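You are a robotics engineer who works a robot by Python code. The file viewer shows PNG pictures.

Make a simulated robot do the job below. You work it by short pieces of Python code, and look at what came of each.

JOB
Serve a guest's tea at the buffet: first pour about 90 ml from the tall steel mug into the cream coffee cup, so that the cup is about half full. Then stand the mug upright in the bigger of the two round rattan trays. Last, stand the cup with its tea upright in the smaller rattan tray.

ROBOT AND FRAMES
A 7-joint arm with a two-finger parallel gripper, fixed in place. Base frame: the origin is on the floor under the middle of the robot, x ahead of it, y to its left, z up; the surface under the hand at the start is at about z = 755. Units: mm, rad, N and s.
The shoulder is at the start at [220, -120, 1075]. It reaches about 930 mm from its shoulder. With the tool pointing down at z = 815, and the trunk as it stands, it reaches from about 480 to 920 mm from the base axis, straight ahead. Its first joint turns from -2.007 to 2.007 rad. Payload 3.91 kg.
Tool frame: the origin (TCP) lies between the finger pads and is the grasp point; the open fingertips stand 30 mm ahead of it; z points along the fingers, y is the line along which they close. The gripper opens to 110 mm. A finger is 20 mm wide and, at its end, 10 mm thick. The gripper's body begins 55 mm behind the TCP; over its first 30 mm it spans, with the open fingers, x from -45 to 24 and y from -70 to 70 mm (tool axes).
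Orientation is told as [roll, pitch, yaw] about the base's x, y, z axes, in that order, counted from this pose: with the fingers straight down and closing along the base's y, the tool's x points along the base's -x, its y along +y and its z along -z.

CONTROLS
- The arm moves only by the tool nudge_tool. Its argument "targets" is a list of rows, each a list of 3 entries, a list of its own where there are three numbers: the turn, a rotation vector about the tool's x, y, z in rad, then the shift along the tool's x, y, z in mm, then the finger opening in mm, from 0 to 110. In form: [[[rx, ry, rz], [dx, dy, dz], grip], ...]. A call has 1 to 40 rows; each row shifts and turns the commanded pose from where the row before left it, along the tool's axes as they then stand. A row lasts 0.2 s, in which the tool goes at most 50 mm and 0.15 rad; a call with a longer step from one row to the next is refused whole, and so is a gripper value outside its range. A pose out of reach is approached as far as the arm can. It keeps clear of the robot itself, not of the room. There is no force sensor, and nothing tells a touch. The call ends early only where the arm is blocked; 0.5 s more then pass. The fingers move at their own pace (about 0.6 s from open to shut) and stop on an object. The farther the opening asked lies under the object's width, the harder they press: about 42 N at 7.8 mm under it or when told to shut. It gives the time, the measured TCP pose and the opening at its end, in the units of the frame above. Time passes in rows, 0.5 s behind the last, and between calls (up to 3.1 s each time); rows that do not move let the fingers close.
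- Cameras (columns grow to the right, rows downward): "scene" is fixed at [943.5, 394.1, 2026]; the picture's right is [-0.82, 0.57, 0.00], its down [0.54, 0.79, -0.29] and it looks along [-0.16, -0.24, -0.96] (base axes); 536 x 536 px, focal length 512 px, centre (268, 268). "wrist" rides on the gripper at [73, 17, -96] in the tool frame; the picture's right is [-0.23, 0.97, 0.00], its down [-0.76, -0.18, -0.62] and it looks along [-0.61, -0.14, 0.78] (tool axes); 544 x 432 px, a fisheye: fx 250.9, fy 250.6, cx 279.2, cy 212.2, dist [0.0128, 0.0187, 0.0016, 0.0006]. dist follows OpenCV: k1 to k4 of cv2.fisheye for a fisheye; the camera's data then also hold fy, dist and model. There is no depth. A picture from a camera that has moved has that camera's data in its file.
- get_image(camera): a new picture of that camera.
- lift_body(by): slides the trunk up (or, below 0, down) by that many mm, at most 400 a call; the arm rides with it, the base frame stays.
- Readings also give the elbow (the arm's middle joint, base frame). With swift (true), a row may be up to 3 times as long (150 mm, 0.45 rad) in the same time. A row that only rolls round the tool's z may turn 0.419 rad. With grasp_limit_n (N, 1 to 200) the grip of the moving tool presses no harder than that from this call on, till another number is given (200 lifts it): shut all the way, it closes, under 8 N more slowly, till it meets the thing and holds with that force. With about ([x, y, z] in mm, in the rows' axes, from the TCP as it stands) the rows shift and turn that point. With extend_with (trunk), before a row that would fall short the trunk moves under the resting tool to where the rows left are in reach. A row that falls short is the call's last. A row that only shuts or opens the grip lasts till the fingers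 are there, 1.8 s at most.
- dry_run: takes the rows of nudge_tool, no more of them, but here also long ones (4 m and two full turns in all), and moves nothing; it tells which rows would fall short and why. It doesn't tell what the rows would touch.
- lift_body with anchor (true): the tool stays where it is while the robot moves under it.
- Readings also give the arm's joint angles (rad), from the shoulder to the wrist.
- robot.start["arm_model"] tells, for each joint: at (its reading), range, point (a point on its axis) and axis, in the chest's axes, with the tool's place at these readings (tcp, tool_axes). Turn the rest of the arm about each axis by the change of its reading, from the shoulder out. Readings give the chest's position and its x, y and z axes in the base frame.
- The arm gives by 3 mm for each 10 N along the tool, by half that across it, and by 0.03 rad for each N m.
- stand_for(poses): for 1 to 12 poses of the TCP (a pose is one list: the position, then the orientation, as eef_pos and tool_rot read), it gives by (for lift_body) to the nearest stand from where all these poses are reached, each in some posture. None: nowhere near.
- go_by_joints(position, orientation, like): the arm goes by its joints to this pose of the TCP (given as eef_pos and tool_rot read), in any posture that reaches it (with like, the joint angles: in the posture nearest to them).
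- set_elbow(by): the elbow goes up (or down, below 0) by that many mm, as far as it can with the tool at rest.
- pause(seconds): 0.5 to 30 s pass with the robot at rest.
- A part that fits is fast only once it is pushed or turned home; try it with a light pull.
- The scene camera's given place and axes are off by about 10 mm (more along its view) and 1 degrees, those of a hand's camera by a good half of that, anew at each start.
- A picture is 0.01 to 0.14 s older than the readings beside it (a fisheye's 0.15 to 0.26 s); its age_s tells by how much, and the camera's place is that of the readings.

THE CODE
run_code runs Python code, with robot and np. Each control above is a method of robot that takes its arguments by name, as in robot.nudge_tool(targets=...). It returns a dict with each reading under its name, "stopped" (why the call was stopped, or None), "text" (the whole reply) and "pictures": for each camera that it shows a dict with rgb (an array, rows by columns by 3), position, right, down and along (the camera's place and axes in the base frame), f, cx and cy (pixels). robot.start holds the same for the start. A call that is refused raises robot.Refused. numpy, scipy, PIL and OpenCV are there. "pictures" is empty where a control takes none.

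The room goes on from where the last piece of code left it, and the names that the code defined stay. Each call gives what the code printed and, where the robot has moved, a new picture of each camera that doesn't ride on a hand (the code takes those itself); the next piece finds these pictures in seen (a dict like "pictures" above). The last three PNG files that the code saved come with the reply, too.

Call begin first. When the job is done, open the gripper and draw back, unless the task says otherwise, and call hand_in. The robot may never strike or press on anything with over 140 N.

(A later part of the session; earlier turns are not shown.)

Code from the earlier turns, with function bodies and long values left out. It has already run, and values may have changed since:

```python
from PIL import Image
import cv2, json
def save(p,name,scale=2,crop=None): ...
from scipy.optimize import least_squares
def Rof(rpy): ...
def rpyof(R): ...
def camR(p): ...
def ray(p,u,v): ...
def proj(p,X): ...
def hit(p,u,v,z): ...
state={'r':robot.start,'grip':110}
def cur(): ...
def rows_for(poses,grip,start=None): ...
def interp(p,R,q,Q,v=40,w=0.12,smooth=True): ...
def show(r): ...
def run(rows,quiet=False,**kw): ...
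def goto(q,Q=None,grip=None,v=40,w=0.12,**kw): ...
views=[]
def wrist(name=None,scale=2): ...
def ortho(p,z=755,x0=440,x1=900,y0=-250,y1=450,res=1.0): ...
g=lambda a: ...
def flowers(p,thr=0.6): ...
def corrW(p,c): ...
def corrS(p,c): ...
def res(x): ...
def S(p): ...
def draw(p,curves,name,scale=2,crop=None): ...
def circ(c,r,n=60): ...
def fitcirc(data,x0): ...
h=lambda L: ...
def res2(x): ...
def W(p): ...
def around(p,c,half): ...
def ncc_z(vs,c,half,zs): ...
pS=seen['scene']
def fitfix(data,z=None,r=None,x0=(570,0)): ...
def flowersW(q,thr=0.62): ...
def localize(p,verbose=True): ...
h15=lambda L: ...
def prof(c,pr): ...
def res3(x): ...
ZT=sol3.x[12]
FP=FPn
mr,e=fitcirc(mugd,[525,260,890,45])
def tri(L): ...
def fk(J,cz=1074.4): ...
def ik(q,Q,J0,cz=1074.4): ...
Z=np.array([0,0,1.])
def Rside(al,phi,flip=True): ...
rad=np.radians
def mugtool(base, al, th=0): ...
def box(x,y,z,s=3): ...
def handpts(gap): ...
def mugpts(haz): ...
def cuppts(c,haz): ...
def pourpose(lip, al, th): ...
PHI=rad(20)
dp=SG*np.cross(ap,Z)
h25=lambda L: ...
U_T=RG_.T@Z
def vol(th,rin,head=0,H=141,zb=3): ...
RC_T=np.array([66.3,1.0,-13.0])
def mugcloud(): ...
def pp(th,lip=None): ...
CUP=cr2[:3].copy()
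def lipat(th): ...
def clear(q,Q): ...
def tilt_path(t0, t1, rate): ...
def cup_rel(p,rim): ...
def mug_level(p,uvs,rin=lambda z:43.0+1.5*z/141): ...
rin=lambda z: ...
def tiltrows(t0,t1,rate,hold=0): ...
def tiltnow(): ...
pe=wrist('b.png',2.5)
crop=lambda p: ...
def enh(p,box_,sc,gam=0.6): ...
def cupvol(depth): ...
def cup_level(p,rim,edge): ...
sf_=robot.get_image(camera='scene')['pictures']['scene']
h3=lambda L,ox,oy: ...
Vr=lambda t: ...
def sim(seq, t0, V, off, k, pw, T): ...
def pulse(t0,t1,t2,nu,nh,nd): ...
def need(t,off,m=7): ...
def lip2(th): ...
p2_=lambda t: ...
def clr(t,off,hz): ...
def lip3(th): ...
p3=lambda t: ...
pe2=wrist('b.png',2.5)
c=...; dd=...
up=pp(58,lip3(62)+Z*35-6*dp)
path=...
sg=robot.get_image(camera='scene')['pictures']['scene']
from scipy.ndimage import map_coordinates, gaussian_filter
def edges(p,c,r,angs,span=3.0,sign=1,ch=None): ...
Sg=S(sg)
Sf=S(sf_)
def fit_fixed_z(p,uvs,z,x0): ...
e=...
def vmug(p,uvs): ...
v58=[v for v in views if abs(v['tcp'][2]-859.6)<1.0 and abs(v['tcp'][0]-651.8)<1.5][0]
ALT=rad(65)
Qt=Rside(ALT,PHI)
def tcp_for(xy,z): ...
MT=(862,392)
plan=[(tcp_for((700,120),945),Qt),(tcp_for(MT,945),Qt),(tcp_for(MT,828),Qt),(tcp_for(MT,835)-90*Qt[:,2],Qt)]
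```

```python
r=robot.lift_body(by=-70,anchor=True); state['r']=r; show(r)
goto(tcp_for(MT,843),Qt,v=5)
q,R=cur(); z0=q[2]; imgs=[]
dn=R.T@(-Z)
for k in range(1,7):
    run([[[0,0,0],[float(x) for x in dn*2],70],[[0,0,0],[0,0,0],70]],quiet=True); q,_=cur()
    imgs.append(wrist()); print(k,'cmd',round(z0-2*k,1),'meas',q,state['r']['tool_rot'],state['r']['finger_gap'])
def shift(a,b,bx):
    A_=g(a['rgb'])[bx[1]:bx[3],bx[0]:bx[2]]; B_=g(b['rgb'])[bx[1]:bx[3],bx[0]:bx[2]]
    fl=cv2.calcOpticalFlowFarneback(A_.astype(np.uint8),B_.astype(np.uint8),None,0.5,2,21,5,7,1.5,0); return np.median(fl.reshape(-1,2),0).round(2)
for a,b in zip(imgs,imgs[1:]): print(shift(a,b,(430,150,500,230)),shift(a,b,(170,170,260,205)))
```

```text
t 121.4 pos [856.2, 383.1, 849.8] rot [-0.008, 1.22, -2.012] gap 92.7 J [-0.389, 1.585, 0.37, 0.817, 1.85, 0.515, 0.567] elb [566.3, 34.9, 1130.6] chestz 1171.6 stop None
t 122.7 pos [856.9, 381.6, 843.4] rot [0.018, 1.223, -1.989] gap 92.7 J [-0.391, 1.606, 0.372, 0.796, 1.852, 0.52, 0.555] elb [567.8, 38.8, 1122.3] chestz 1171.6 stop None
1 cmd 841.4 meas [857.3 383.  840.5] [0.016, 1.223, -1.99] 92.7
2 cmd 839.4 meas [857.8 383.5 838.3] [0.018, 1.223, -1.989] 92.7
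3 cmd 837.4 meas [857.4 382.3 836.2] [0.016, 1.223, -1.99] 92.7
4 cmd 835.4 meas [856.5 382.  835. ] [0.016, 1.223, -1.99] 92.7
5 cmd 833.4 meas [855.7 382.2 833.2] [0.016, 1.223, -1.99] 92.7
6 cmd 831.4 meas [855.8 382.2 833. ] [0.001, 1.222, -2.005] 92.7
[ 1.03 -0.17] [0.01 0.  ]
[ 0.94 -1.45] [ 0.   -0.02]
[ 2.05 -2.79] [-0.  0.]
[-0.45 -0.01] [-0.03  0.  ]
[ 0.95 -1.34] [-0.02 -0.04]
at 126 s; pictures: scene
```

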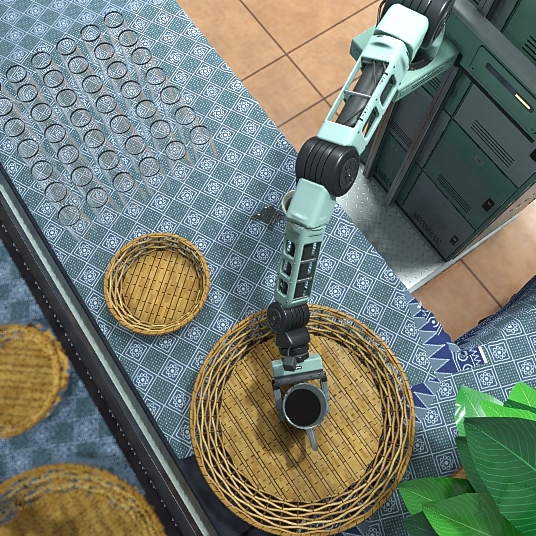

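```python
for k in range(7,9):
    run([[[0,0,0],[float(x) for x in dn*2],70],[[0,0,0],[0,0,0],70]],quiet=True); q,_=cur()
    imgs.append(wrist()); print(k,'cmd',round(z0-2*k,1),'meas',q,state['r']['tool_rot'],state['r']['finger_gap'],shift(imgs[-2],imgs[-1],(430,150,500,230)),shift(imgs[-2],imgs[-1],(170,170,260,205)))
```

```text
7 cmd 829.4 meas [856.1 382.3 832.9] [0.0, 1.226, -2.006] 92.7 [ 0.29 -0.17] [-1.42 -0.  ]
8 cmd 827.4 meas [856.1 382.3 832.9] [0.001, 1.227, -2.003] 92.7 [0.1  0.44] [ 0.45 -0.78]
at 127 s; pictures: scene
```

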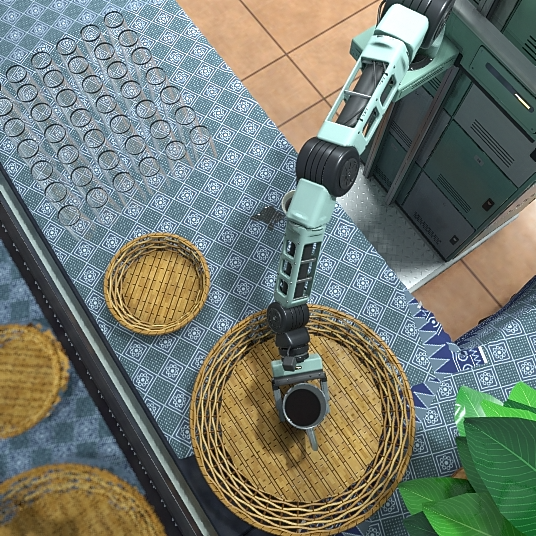

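```python
run([[[0,0,0],[float(x) for x in -dn*3],70],[[0,0,0],[0,0,0],70]]+[[[0,0,0],[0,0,0],gp] for gp in (84,88,92,96,101,106,110,110,110)]); state['grip']=110
state['r']=robot.pause(seconds=0.5); wrist('a.png',1.5)
q,R=cur(); at=np.array([np.cos(ALT),np.sin(ALT),0])
goto(q-45*at+Z*35,R,v=10); 
goto(q-85*at+Z*150,R,v=25)
state['r']=robot.pause(seconds=0.5); wrist('b.png',2)
```

```text
t 130.3 pos [856.8, 382.6, 829.6] rot [0.0, 1.223, -2.007] gap 110.0 J [-0.401, 1.646, 0.368, 0.742, 1.82, 0.522, 0.593] elb [562.7, 42.7, 1109.4] chestz 1171.6 stop None
t 132.8 pos [837.0, 342.5, 864.3] rot [0.0, 1.223, -2.007] gap 110.0 J [-0.274, 1.464, 0.417, 1.119, 2.011, 0.569, 0.295] elb [585.9, -1.2, 1180.7] chestz 1171.6 stop None
t 134.8 pos [819.9, 305.3, 981.0] rot [0.0, 1.223, -2.007] gap 110.0 J [-0.178, 1.145, 0.431, 1.464, 2.08, 0.574, 0.267] elb [570.3, -41.1, 1296.9] chestz 1170.3 stop None
at 135 s; pictures: scene, a.png, b.png
```

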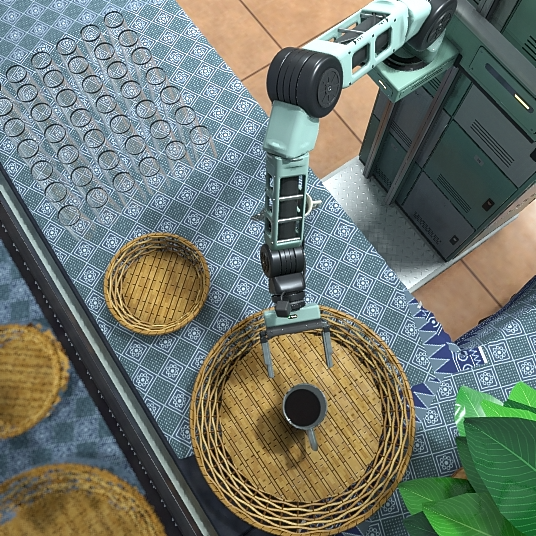

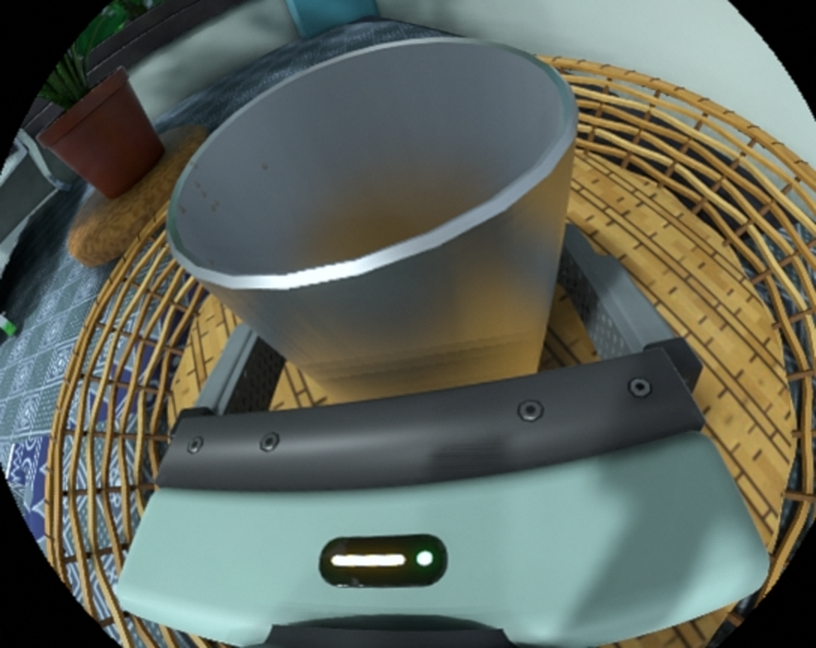

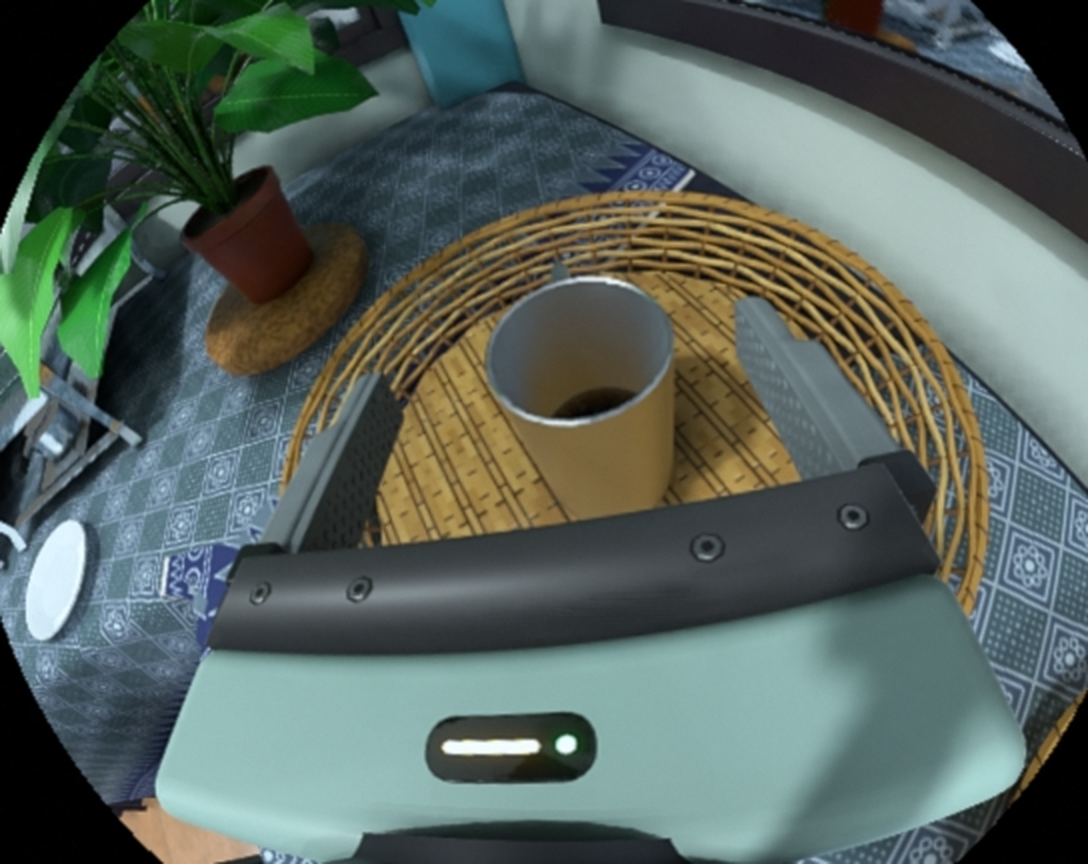

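```python
goto([720,170,1130],Qt)
cz=state['r']['chest position'][2]
Qv=Rof([0,0.25,0]); qv=np.array([660,20,1080.])
J,e=ik(qv,Qv,np.array([-0.3,0.6,0,1.9,0,1.0,0.3]),cz); print(J,e)
r=robot.go_by_joints(position=list(qv),orientation=[0,0.25,0],like=[float(x) for x in J]); state['r']=r; show(r)
goto([600,-35,930],[0,0.25,0]); state['r']=robot.pause(seconds=0.6); pt1=wrist('a.png')
goto([560,-30,915],[0,-0.1,-0.15]); state['r']=robot.pause(seconds=0.6); pt2=wrist('b.png')
```

```text
t 137.5 pos [720.4, 169.6, 1128.6] rot [0.001, 1.223, -2.009] gap 110.0 J [0.115, 0.604, 0.482, 2.073, 2.032, 0.712, 0.335] elb [466.4, -130.9, 1467.4] chestz 1170.3 stop None
[-0.273   0.5534  0.0055  1.747   0.0743  1.0839  0.2352] 0.0014252453381058583
t 140.7 pos [659.8, 18.4, 1080.7] rot [0.003, 0.247, -0.001] gap 110.0 J [-0.281, 0.546, -0.005, 1.754, 0.08, 1.08, 0.232] elb [440.3, -57.4, 1476.5] chestz 1170.2 stop None
t 142.6 pos [599.4, -34.2, 929.6] rot [-0.004, 0.255, -0.003] gap 110.0 J [-0.202, 0.726, -0.005, 2.051, 0.086, 0.618, 0.126] elb [496.6, -60.8, 1431.2] chestz 1170.2 stop None
t 144.5 pos [560.7, -31.0, 916.8] rot [0.001, -0.098, -0.147] gap 110.0 J [-0.351, 0.646, -0.075, 2.393, 0.162, 0.016, 0.278] elb [465.0, -34.1, 1454.2] chestz 1170.2 stop None
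at 145 s; pictures: scene, a.png, b.png
```

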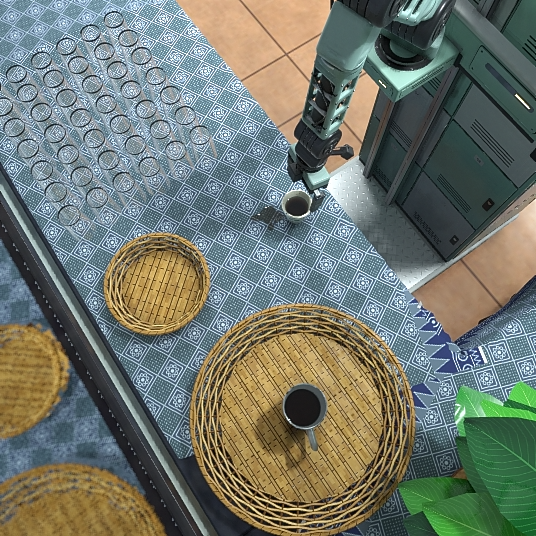

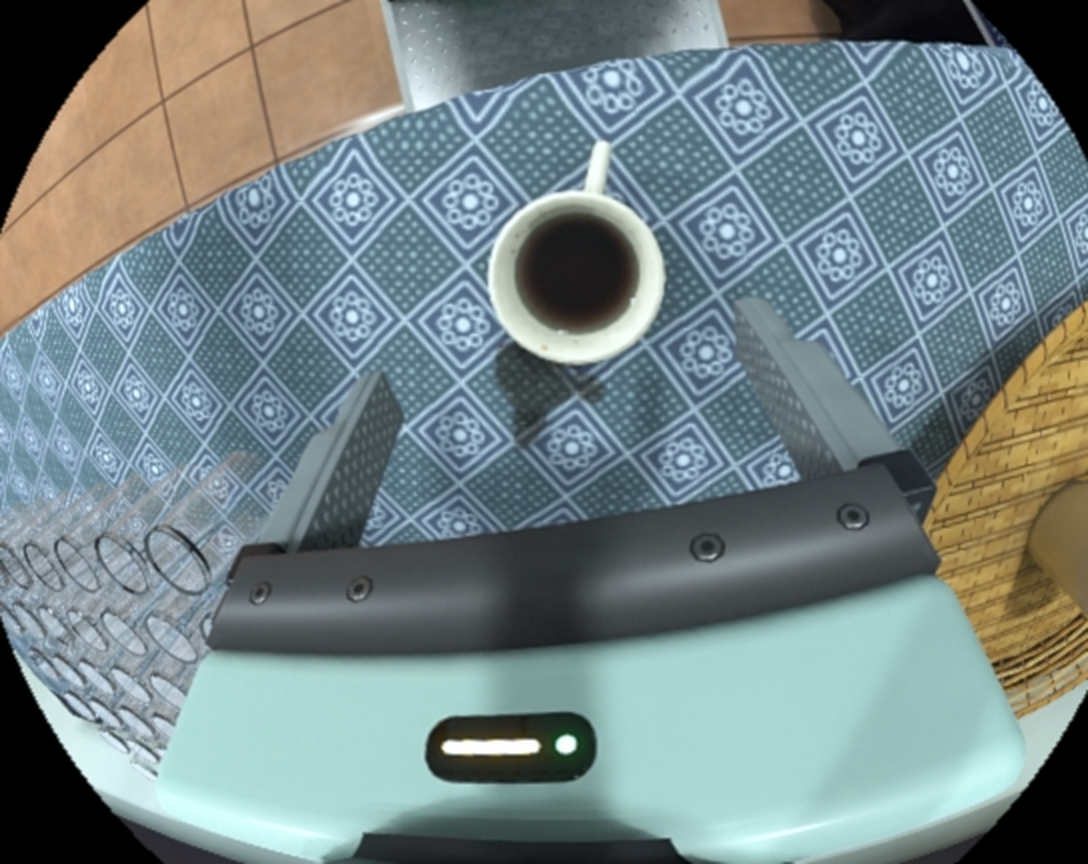

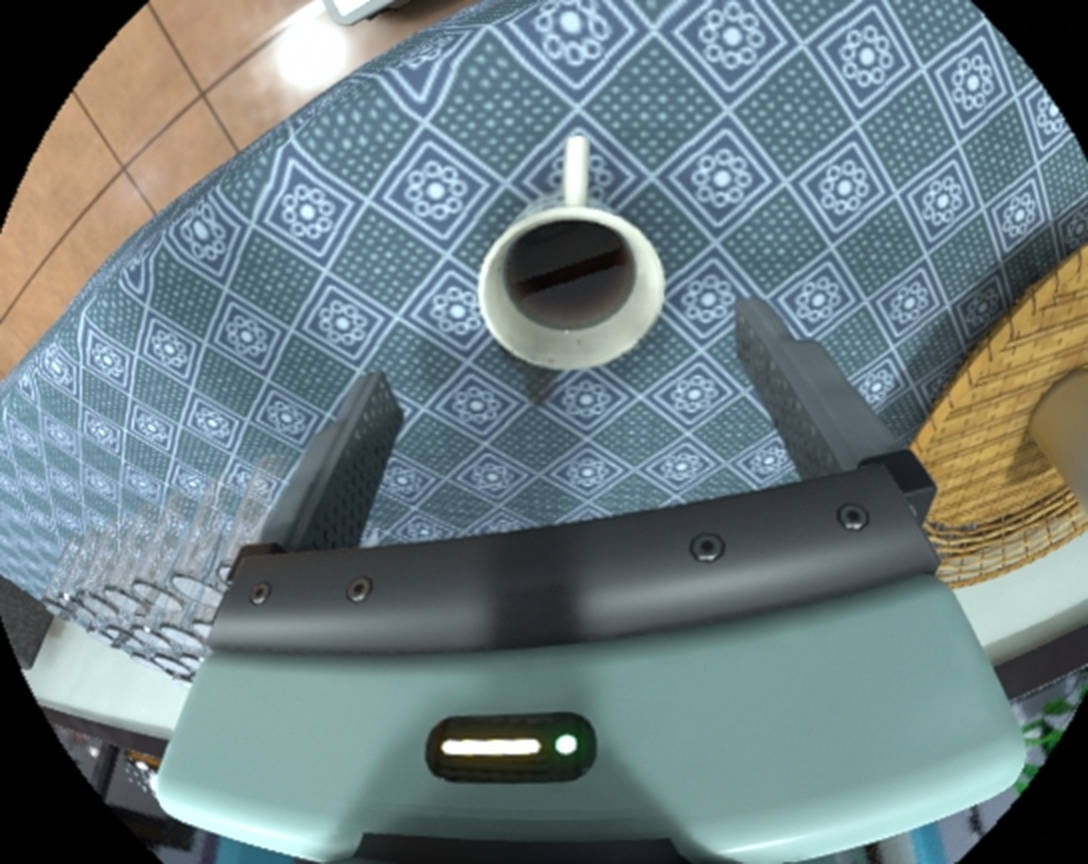

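```python
V1,V2=localize(pt1),localize(pt2)
angs=rad(np.r_[-180:140:6])
rd=[(V,edges(V,CUP,40,angs,3,-1)) for V in (V1,V2)]
def fitc(data,x0):
    s_=least_squares(lambda x:[np.hypot(*(hit(p,u,v,x[2])[:2]-x[:2]))-x[3] for p,uvs in data for u,v in uvs],x0,loss='soft_l1',f_scale=0.3); return s_.x,np.median(abs(s_.fun))
rc,e=fitc(rd,[*CUP,40]); print('rim',rc,e)
td=[(V1,edges(V1,rc[:3]-23*Z,31,rad(np.r_[0:360:6]),3,1)),(V2,edges(V2,rc[:3]-23*Z,31,rad(np.r_[-95:95:4]),3,1))]
tc,e=fitc(td,[*(rc[:3]-23*Z),31]); print('tea',tc,e,'depth',rc[2]-tc[2],cupvol(rc[2]-tc[2]))
hh=63.5-(rc[2]-tc[2]); print([round(np.pi*hh/3*(rb*rb+rb*tc[3]+tc[3]**2)/1000) for rb in (21,22,23.6)])
print('raw',[cup_rel({k:v for k,v in p_.items() if k!='dv'},d[1])[0] for p_,d in zip((pt1,pt2),rd)])
YC=rad(-12); Qc=Rof([0,-rad(23),YC])
CUP3=rc[:3].copy(); gc=CUP3+4*Qc[:,2]
ST=np.array([978,-60,CUP3[2]+5.5]); gs=ST+4*Qc[:,2]
plan=[(gc-70*Qc[:,2],Qc),(gc,Qc),(gc+Z*100,Qc),(gs+Z*95,Qc),(gs-Z*5,Qc),(gs-100*Qc[:,2],Qc)]
print(robot.dry_run(targets=rows_for(plan,110))['text'])
for q_,Q_ in plan: print(ik(q_,Q_,np.array(state['r']['joint angles']),1170))
```

```text
14 [ 0.0612 -0.6185 -0.8159  0.001  -0.0002 -0.0007] 0.042253007609204474
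17 [ 1.4733 -0.3952 -0.9267  0.0013 -0.0008 -0.0017] 0.048613933980021784
rim [577.5796 -27.2042 820.3325  40.0014] 0.1936081577331521
tea [577.6165 -27.1221 801.0401  30.3737] 0.10014210604419915 depth 19.292375777475172 109.09652915584607
[93, 96, 102]
raw [array([577.3216, -26.3743, 819.6022]), array([579.0054, -27.1073, 819.2015])]
every row is in reach
(array([-0.4636,  0.7994, -0.0421,  2.5169,  0.4147, -0.5367,  0.2529]), np.float64(0.005959593312794501))
(array([-0.4077,  1.0052, -0.0379,  2.3703,  0.3443, -0.5959,  0.2815]), np.float64(0.006172371405383071))
(array([-0.4358,  0.6787, -0.0724,  2.4806,  0.4746, -0.3915,  0.1234]), np.float64(0.007654876563586992))
(array([-0.1361,  1.272 , -0.0649,  0.8403, -0.1113,  0.6537,  0.4139]), np.float64(0.028381283213246216))
(array([-0.1323,  1.4929, -0.0665,  0.6708, -0.1189,  0.6035,  0.4345]), np.float64(0.039792172267706136))
(array([-0.1729,  1.1564, -0.0857,  1.1116, -0.1253,  0.5022,  0.4612]), np.float64(0.017053925842269408))
at 145 s; pictures: scene
```

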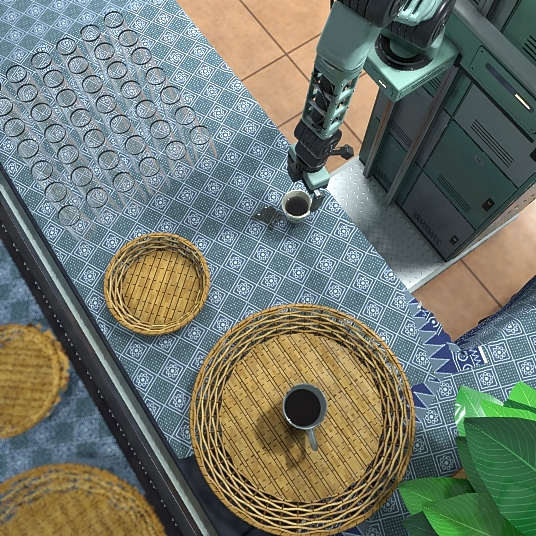

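```python
goto([640,60,1080],[0,0.1,0.2],quiet=True)
r=robot.dry_run(targets=rows_for([(np.array([835,365,1020.]),Rof([0,0.1,0.6])),(np.array([810,330,1010.]),Rof([0,-0.1,0.6]))],110)); print(r['text'])
goto([835,365,1030],[0,0.1,0.6]); state['r']=robot.pause(seconds=0.6); pm1=wrist('a.png')
goto([870,370,1020],[0,-0.1,0.2]); state['r']=robot.pause(seconds=0.6); pm2=wrist('b.png')
```

```text
would fall short: row 1, 2 (row 1: the arm is stretched; short by 86.0 mm and 0.105 rad; another posture of the arm reaches the last pose; with extend_with the robot looks for a place from which the rows are in reach)
t 149.9 pos [786.9, 294.4, 1040.5] rot [0.004, 0.104, 0.513] gap 110.0 J [-0.625, 1.377, 0.045, 0.213, -0.03, 1.653, 0.122] elb [529.4, 105.9, 1216.0] chestz 1177.0 stop None
t 151.3 pos [785.3, 295.1, 1040.2] rot [0.007, 0.101, 0.514] gap 110.0 J [-0.625, 1.354, 0.031, 0.262, -0.016, 1.623, 0.122] elb [526.7, 103.2, 1222.3] chestz 1176.8 stop None
at 152 s; pictures: scene, a.png, b.png
```

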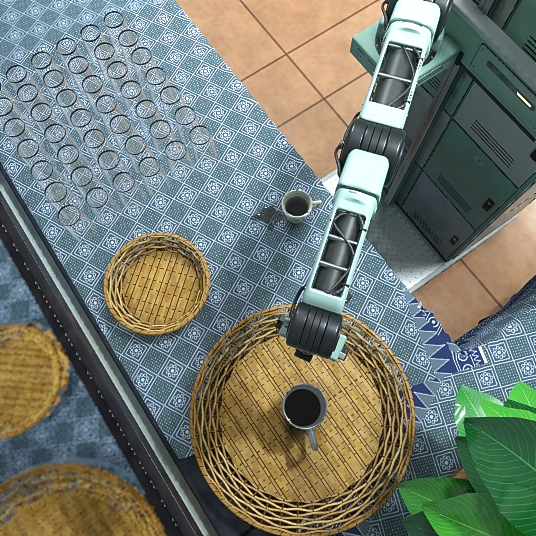

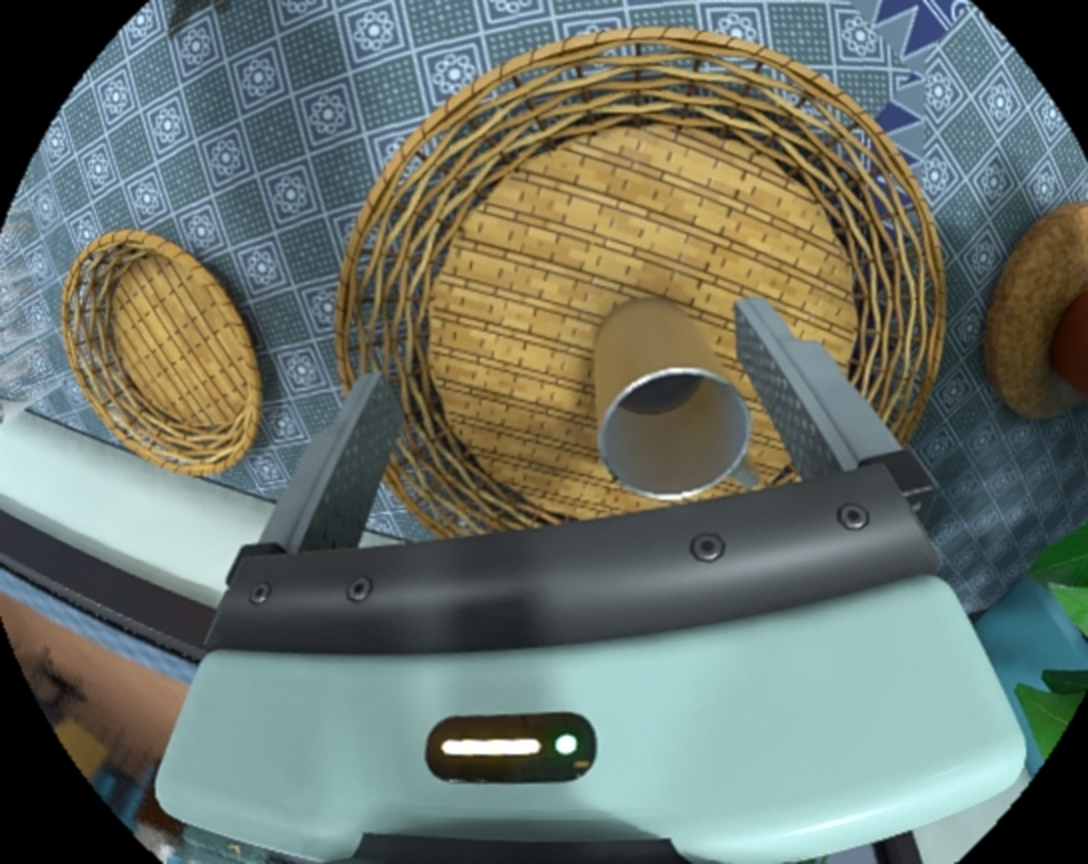

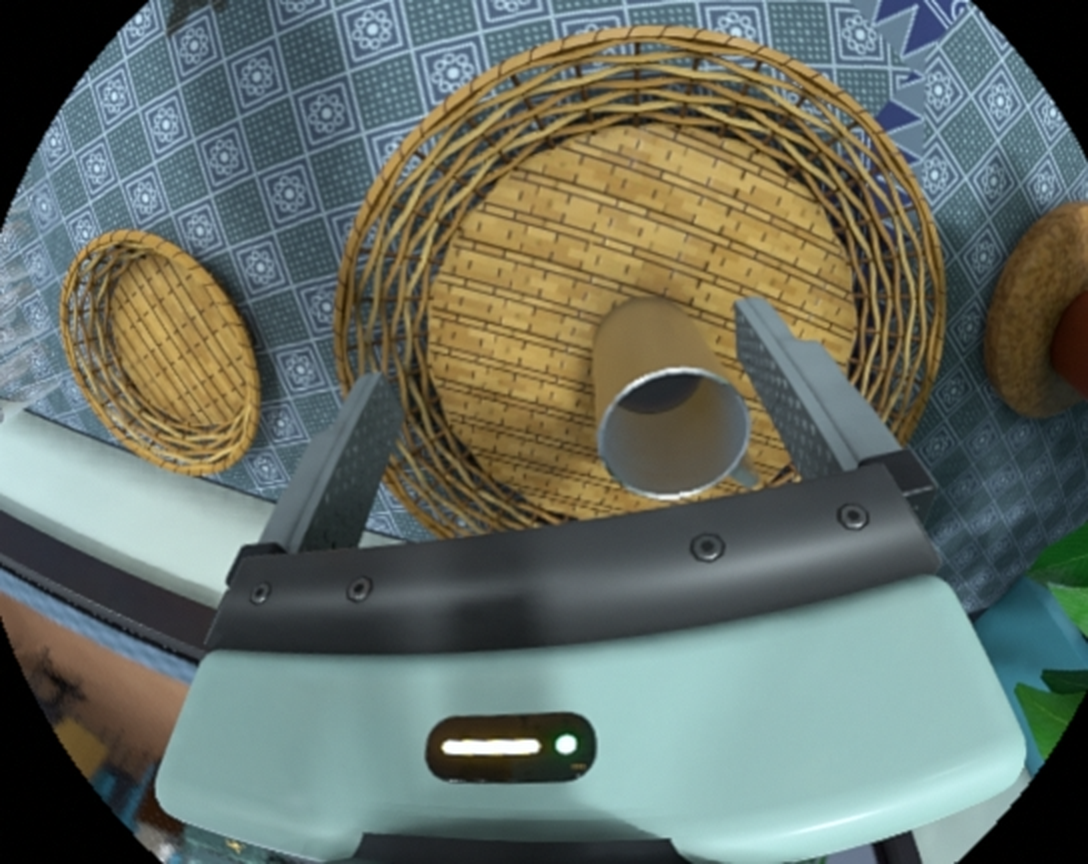

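```python
sm_=robot.get_image(camera='scene')['pictures']['scene']; Sm=S(sm_); Vm=localize(pm2)
m2,e=fitfix([(Vm,h([(596,435),(750,425),(672,368),(670,499),(620,386),(725,478)]))],898.5,47.6,(862,392)); print(m2,e)
def rimfit(V,c0,r,angs):
    uv=[]
    im=gaussian_filter(V['rgb'].astype(float).mean(2),0.5)
    rs=np.linspace(r-4,r+3,71)
    for a in angs:
        u=proj(V,np.c_[c0[0]+rs*np.cos(a),c0[1]+rs*np.sin(a),np.full(71,c0[2])]); v=map_coordinates(im,[u[:,1],u[:,0]],order=3); k=v.argmax()
        if 3<k<67: uv.append(u[k])
    return fit_fixed_z(V,uv,c0[2],[c0[0],c0[1],r])
print(rimfit(Vm,np.r_[m2,898.5],46.3,rad(np.r_[0:360:5])))
def teadepth(V,c,uvs,r):
    out=[]
    for u,v in uvs:
        ds=np.arange(40,135,0.1); d=ray(V,u,v); X=V['position']+np.outer((c[2]-ds-V['position'][2])/d[2],d)
        k=np.where(np.hypot(*(X[:,:2]-c[:2]).T)<r)[0]; out.append(ds[k[-1]] if len(k) else np.nan)
    return np.array(out)
cm=np.r_[m2,898.5]; az=np.degrees(np.arctan2(*(cm-Vm['position'])[[1,0]]))
te=edges(Vm,cm-100*Z,42.3,rad(az+np.r_[-40:41:4]),6,1); print('now',np.round(teadepth(Vm,cm,te,42.3),1))
for k in (1,4,5):
    V=W(views[k]); az=np.degrees(np.arctan2(*(mr[:3]-V['position'])[[1,0]]))
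    te=edges(V,mr[:3]-84*Z,42.3,rad(az+np.r_[-30:31:6]),5,1); print('before',np.round(teadepth(V,mr[:3],te,42.3),1))
draw(Vm,[circ(cm,47.6),circ(cm-100*Z,42.3)],'a.png',8,around(Vm,cm-30*Z,55))
# empty cup: inner floor
fd=[(W(views[1]),h([(542,277),(592,277),(567,252),(567,301)])),(W(views[5]),h([(513,247),(582,245),(547,213),(547,280)]))]
ims=[draw(W(views[k]),[circ([569.9+0.4,53.3,ZT+5],r) for r in (21,23.6)]+[circ([570.3,53.3,820.3],40)],None,10,around(W(views[k]),[570,53,800],40)) for k in (1,5)]
Image.fromarray(np.hstack(ims)).save('b.png')
```

```text
12 [ 0.1236  0.8402 -0.398  -0.0017  0.0014  0.0002] 0.02369450661905148
[861.2434 390.0876] [0.4146 0.7101 0.1999 0.9806 2.6145 1.9632]
(array([860.8602, 390.6534,  46.5405]), np.float64(0.545547142819536))
now [ 99.6 100.7  99.2  99.6  99.9  99.6  99.6  99.   99.   99.6  99.   99.   98.7  98.3  98.6  99.   98.9  98.6  97.4  98.1  98.8]
before [84.6 84.5 84.2 83.9 83.4 84.2 83.7 83.4 83.1 83.4 83. ]
before [83.1 83.4 83.7 83.2 83.2 82.7 82.7 83.  82.7 82.7 82.6]
before [83.5 83.7 83.1 82.7 83.1 82.9 83.1 82.7 83.1 82.7 82.6]
at 152 s; pictures: a.png, b.png
```

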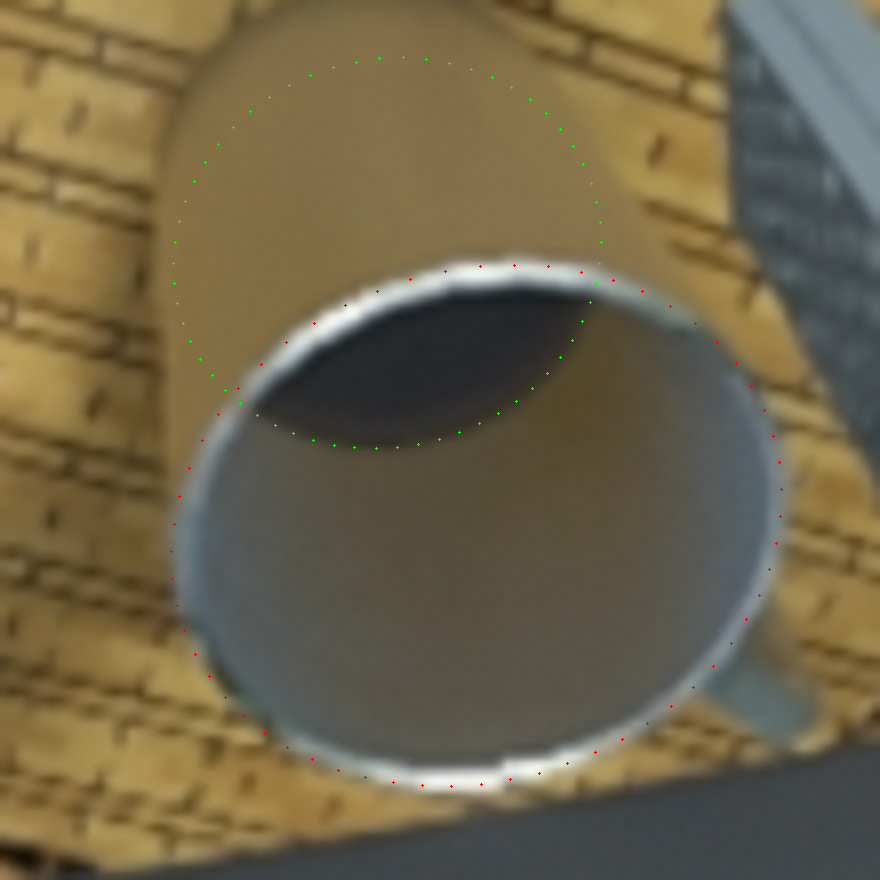

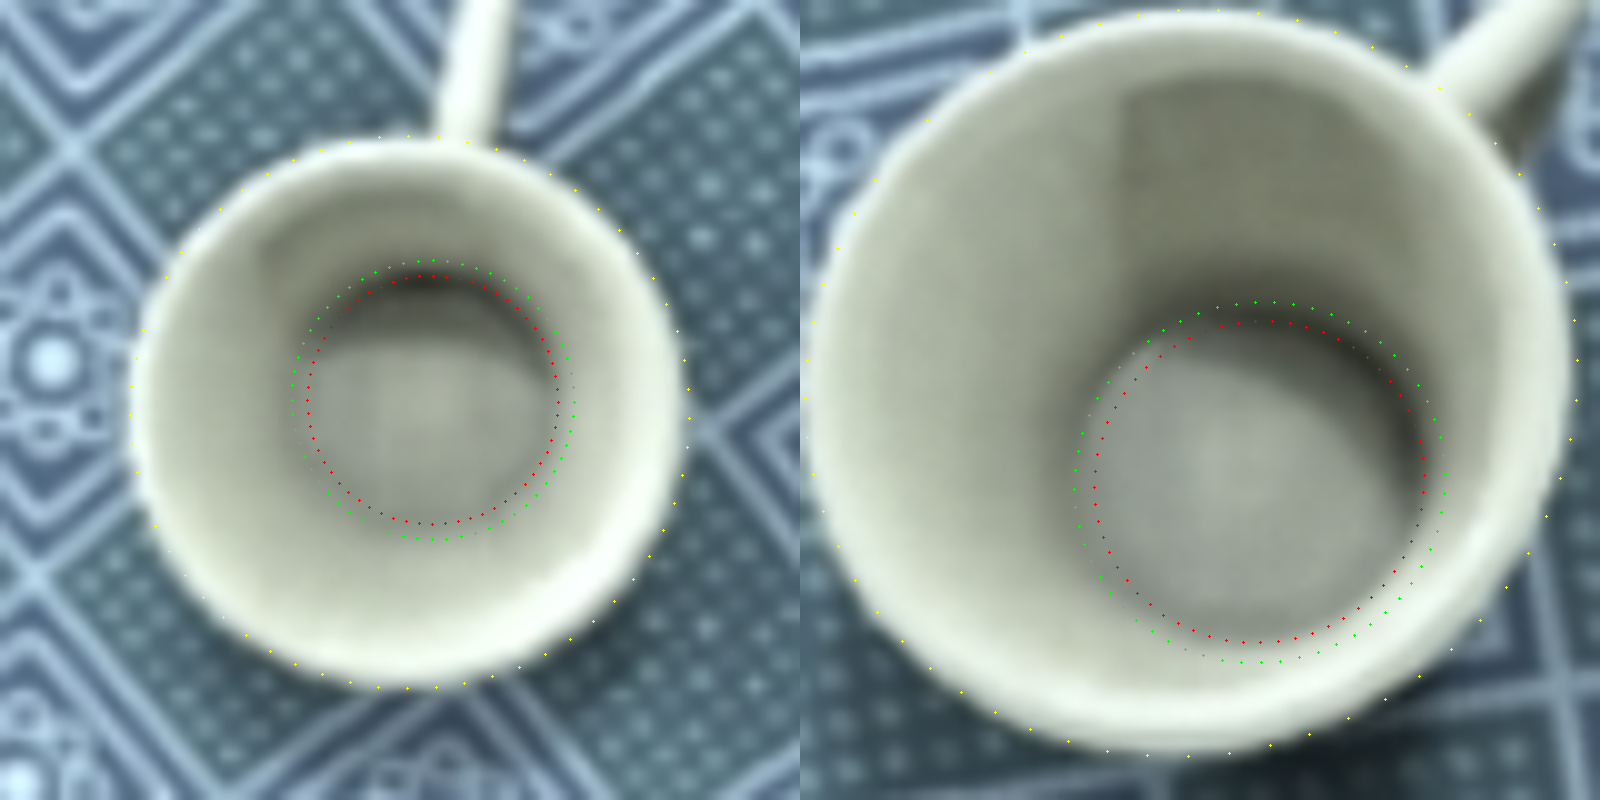

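```python
goto([680,150,1040],[0,0,0.2],quiet=True)
goto(gc-110*Qc[:,2],Qc)
goto(gc-55*Qc[:,2],Qc,v=15)
state['r']=robot.pause(seconds=0.8); p=wrist()
draw(W(p),[circ(CUP3,40,90),FP],'a.png',2)
rim=edges(W(p),CUP3,40,rad(np.r_[-180:140:6]),4,-1); c,e=cup_rel(p,rim); print(c,np.median(abs(e)),CUP3)
```

```text
t 156.3 pos [543.3, -12.2, 923.1] rot [-0.006, -0.389, -0.199] gap 110.0 J [-0.819, 0.682, -0.382, 2.56, 0.082, -0.353, 0.672] elb [410.1, 63.8, 1445.2] chestz 1170.0 stop None
t 157.9 pos [556.6, -24.7, 865.7] rot [-0.003, -0.4, -0.203] gap 110.0 J [-0.714, 0.883, -0.316, 2.492, 0.056, -0.508, 0.698] elb [468.3, 82.7, 1384.6] chestz 1170.0 stop None
[579.7912 -27.9979 819.7032] 1.0 [577.5796 -27.2042 820.3325]
at 159 s; pictures: scene, a.png
```

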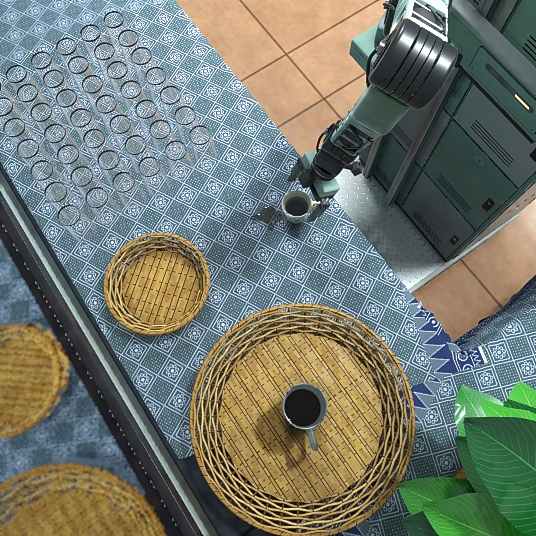

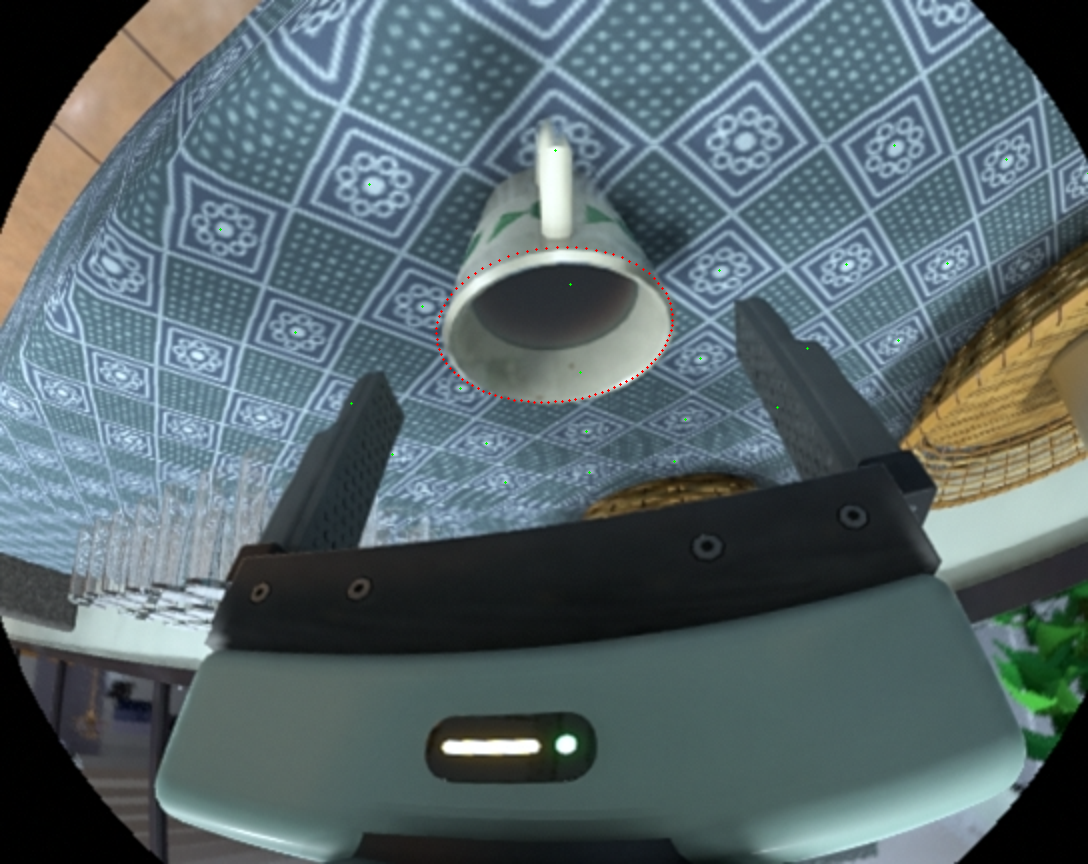

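```python
gc=np.array([578.3,-27.2,820.0])+2*Qc[:,2]
goto(gc,Qc,v=10); state['r']=robot.pause(seconds=0.8); p=wrist()
draw(W(p),[circ(CUP3,40,90)],'a.png',2)
q,R=cur(); print(R.T@(CUP3-q))
```

```text
t 160.5 pos [580.1, -26.4, 817.6] rot [-0.001, -0.397, -0.211] gap 110.0 J [-0.658, 1.028, -0.284, 2.372, 0.052, -0.536, 0.707] elb [498.4, 83.0, 1337.1] chestz 1170.0 stop None
[ 1.0289 -1.3943 -3.176 ]
at 161 s; pictures: scene, a.png
```

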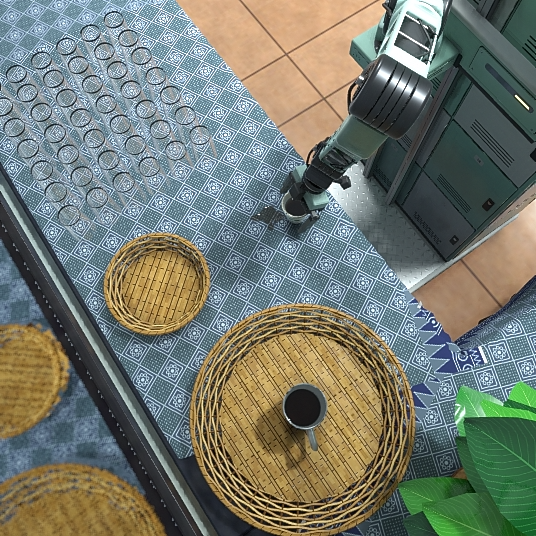

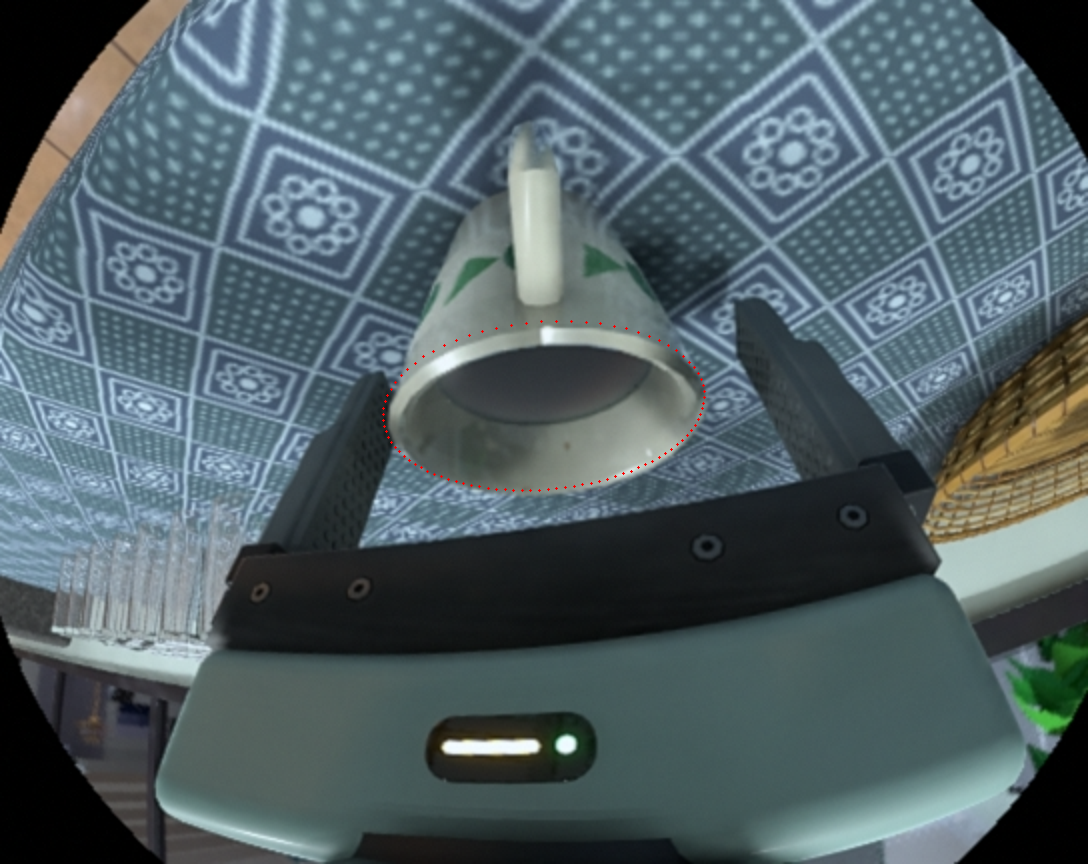

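```python
rows=[[[0,0,0],[0,-0.5,0],110]]*2+[[[0,0,0],[0,0,0],gp] for gp in (102,95,90,86,82,78,74,68,60)]+[[[0,0,0],[0,0,0],60]]*3
run(rows,grasp_limit_n=25); state['grip']=60
state['r']=robot.pause(seconds=0.6); pc0=wrist(); qC,RC=cur()
goto(qC+Z*15,RC,v=4); state['r']=robot.pause(seconds=1.0); pc1=wrist('a.png')
Image.fromarray(np.dstack([g(pc0['rgb']),g(pc1['rgb']),g(pc1['rgb'])]).astype(np.uint8)).resize((1088,864)).save('b.png')
```

```text
t 164.9 pos [580.8, -27.4, 818.3] rot [-0.001, -0.398, -0.213] gap 78.0 J [-0.653, 1.028, -0.284, 2.374, 0.051, -0.539, 0.705] elb [502.6, 81.1, 1334.9] chestz 1170.0 stop None
t 166.9 pos [581.1, -27.6, 833.1] rot [0.001, -0.395, -0.213] gap 78.0 J [-0.654, 0.983, -0.291, 2.395, 0.044, -0.515, 0.696] elb [495.9, 77.5, 1352.5] chestz 1170.0 stop None
at 168 s; pictures: scene, a.png, b.png
```

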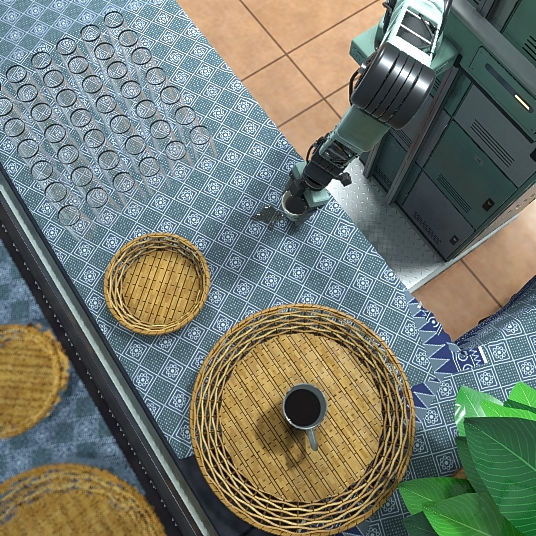

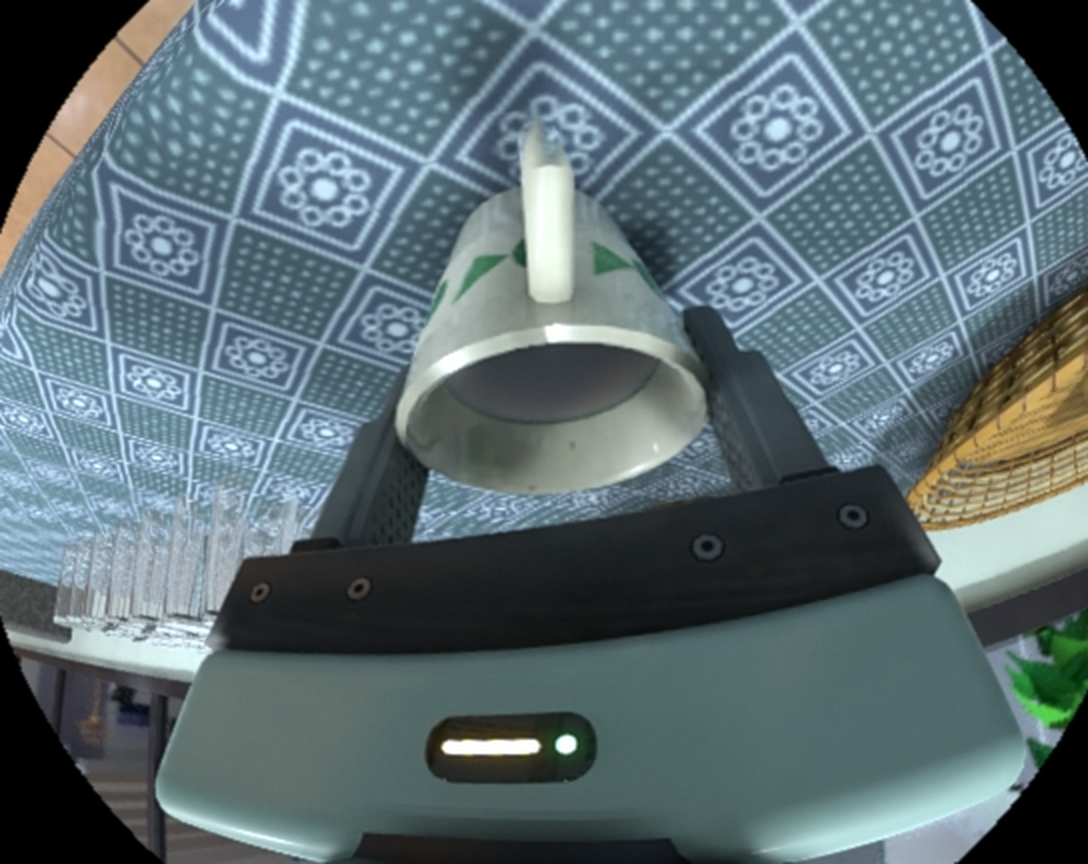

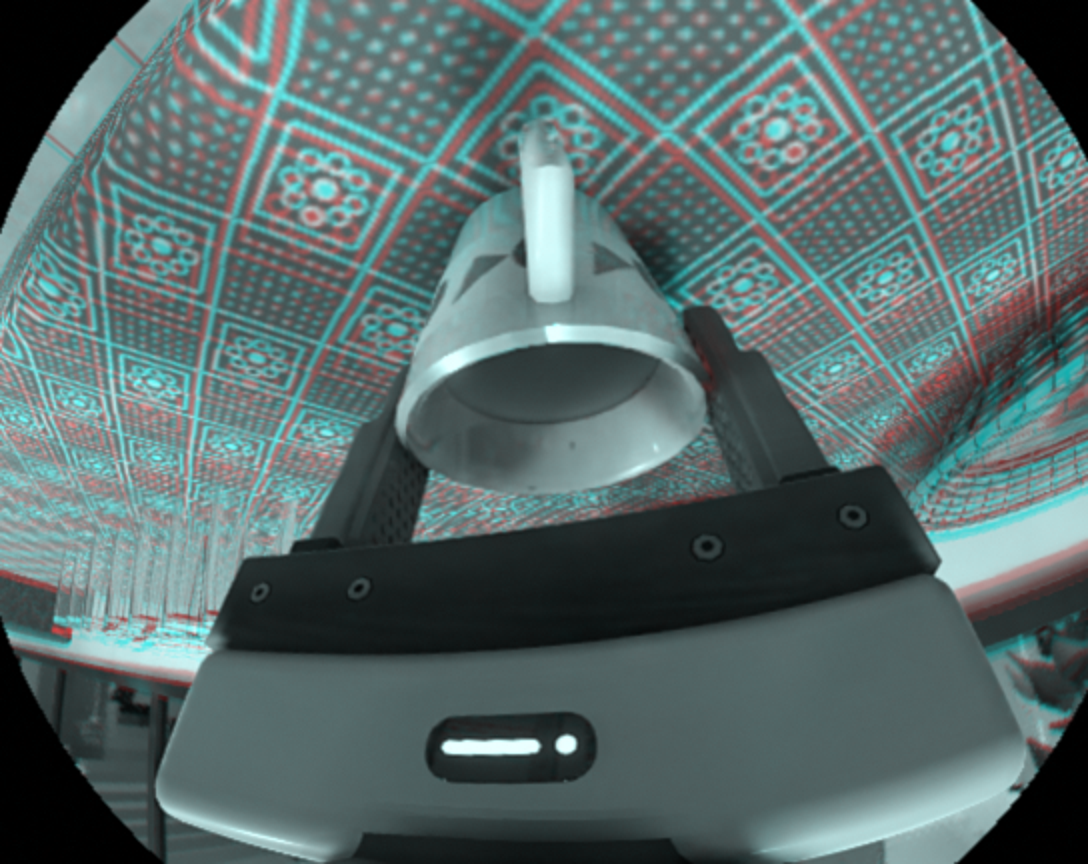

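```python
ST=np.array([978,-60,qC[2]+5.5])
print(robot.dry_run(targets=rows_for([(qC+Z*100+[25,0,0],RC),(ST+Z*95,RC),(ST-Z*6,RC)],60))['text'])
goto(qC+Z*100+[25,0,0],RC,v=12)
goto(ST+Z*95,RC,v=18)
state['r']=robot.pause(seconds=0.8); p=wrist()
draw(W(p),[circ([983,-59,806],132),circ([982,-60,758],99)],'a.png',2);
```

```text
every row is in reach
t 170.7 pos [604.5, -27.5, 918.9] rot [-0.003, -0.404, -0.209] gap 78.0 J [-0.674, 0.717, -0.367, 2.416, 0.014, -0.284, 0.63] elb [446.0, 42.9, 1434.8] chestz 1170.0 stop None
t 177.5 pos [976.6, -61.6, 916.7] rot [0.003, -0.4, -0.214] gap 78.0 J [-0.131, 1.251, -0.049, 0.874, -0.138, 0.641, 0.433] elb [591.8, -75.0, 1256.0] chestz 1170.0 stop None
at 178 s; pictures: scene, a.png
```

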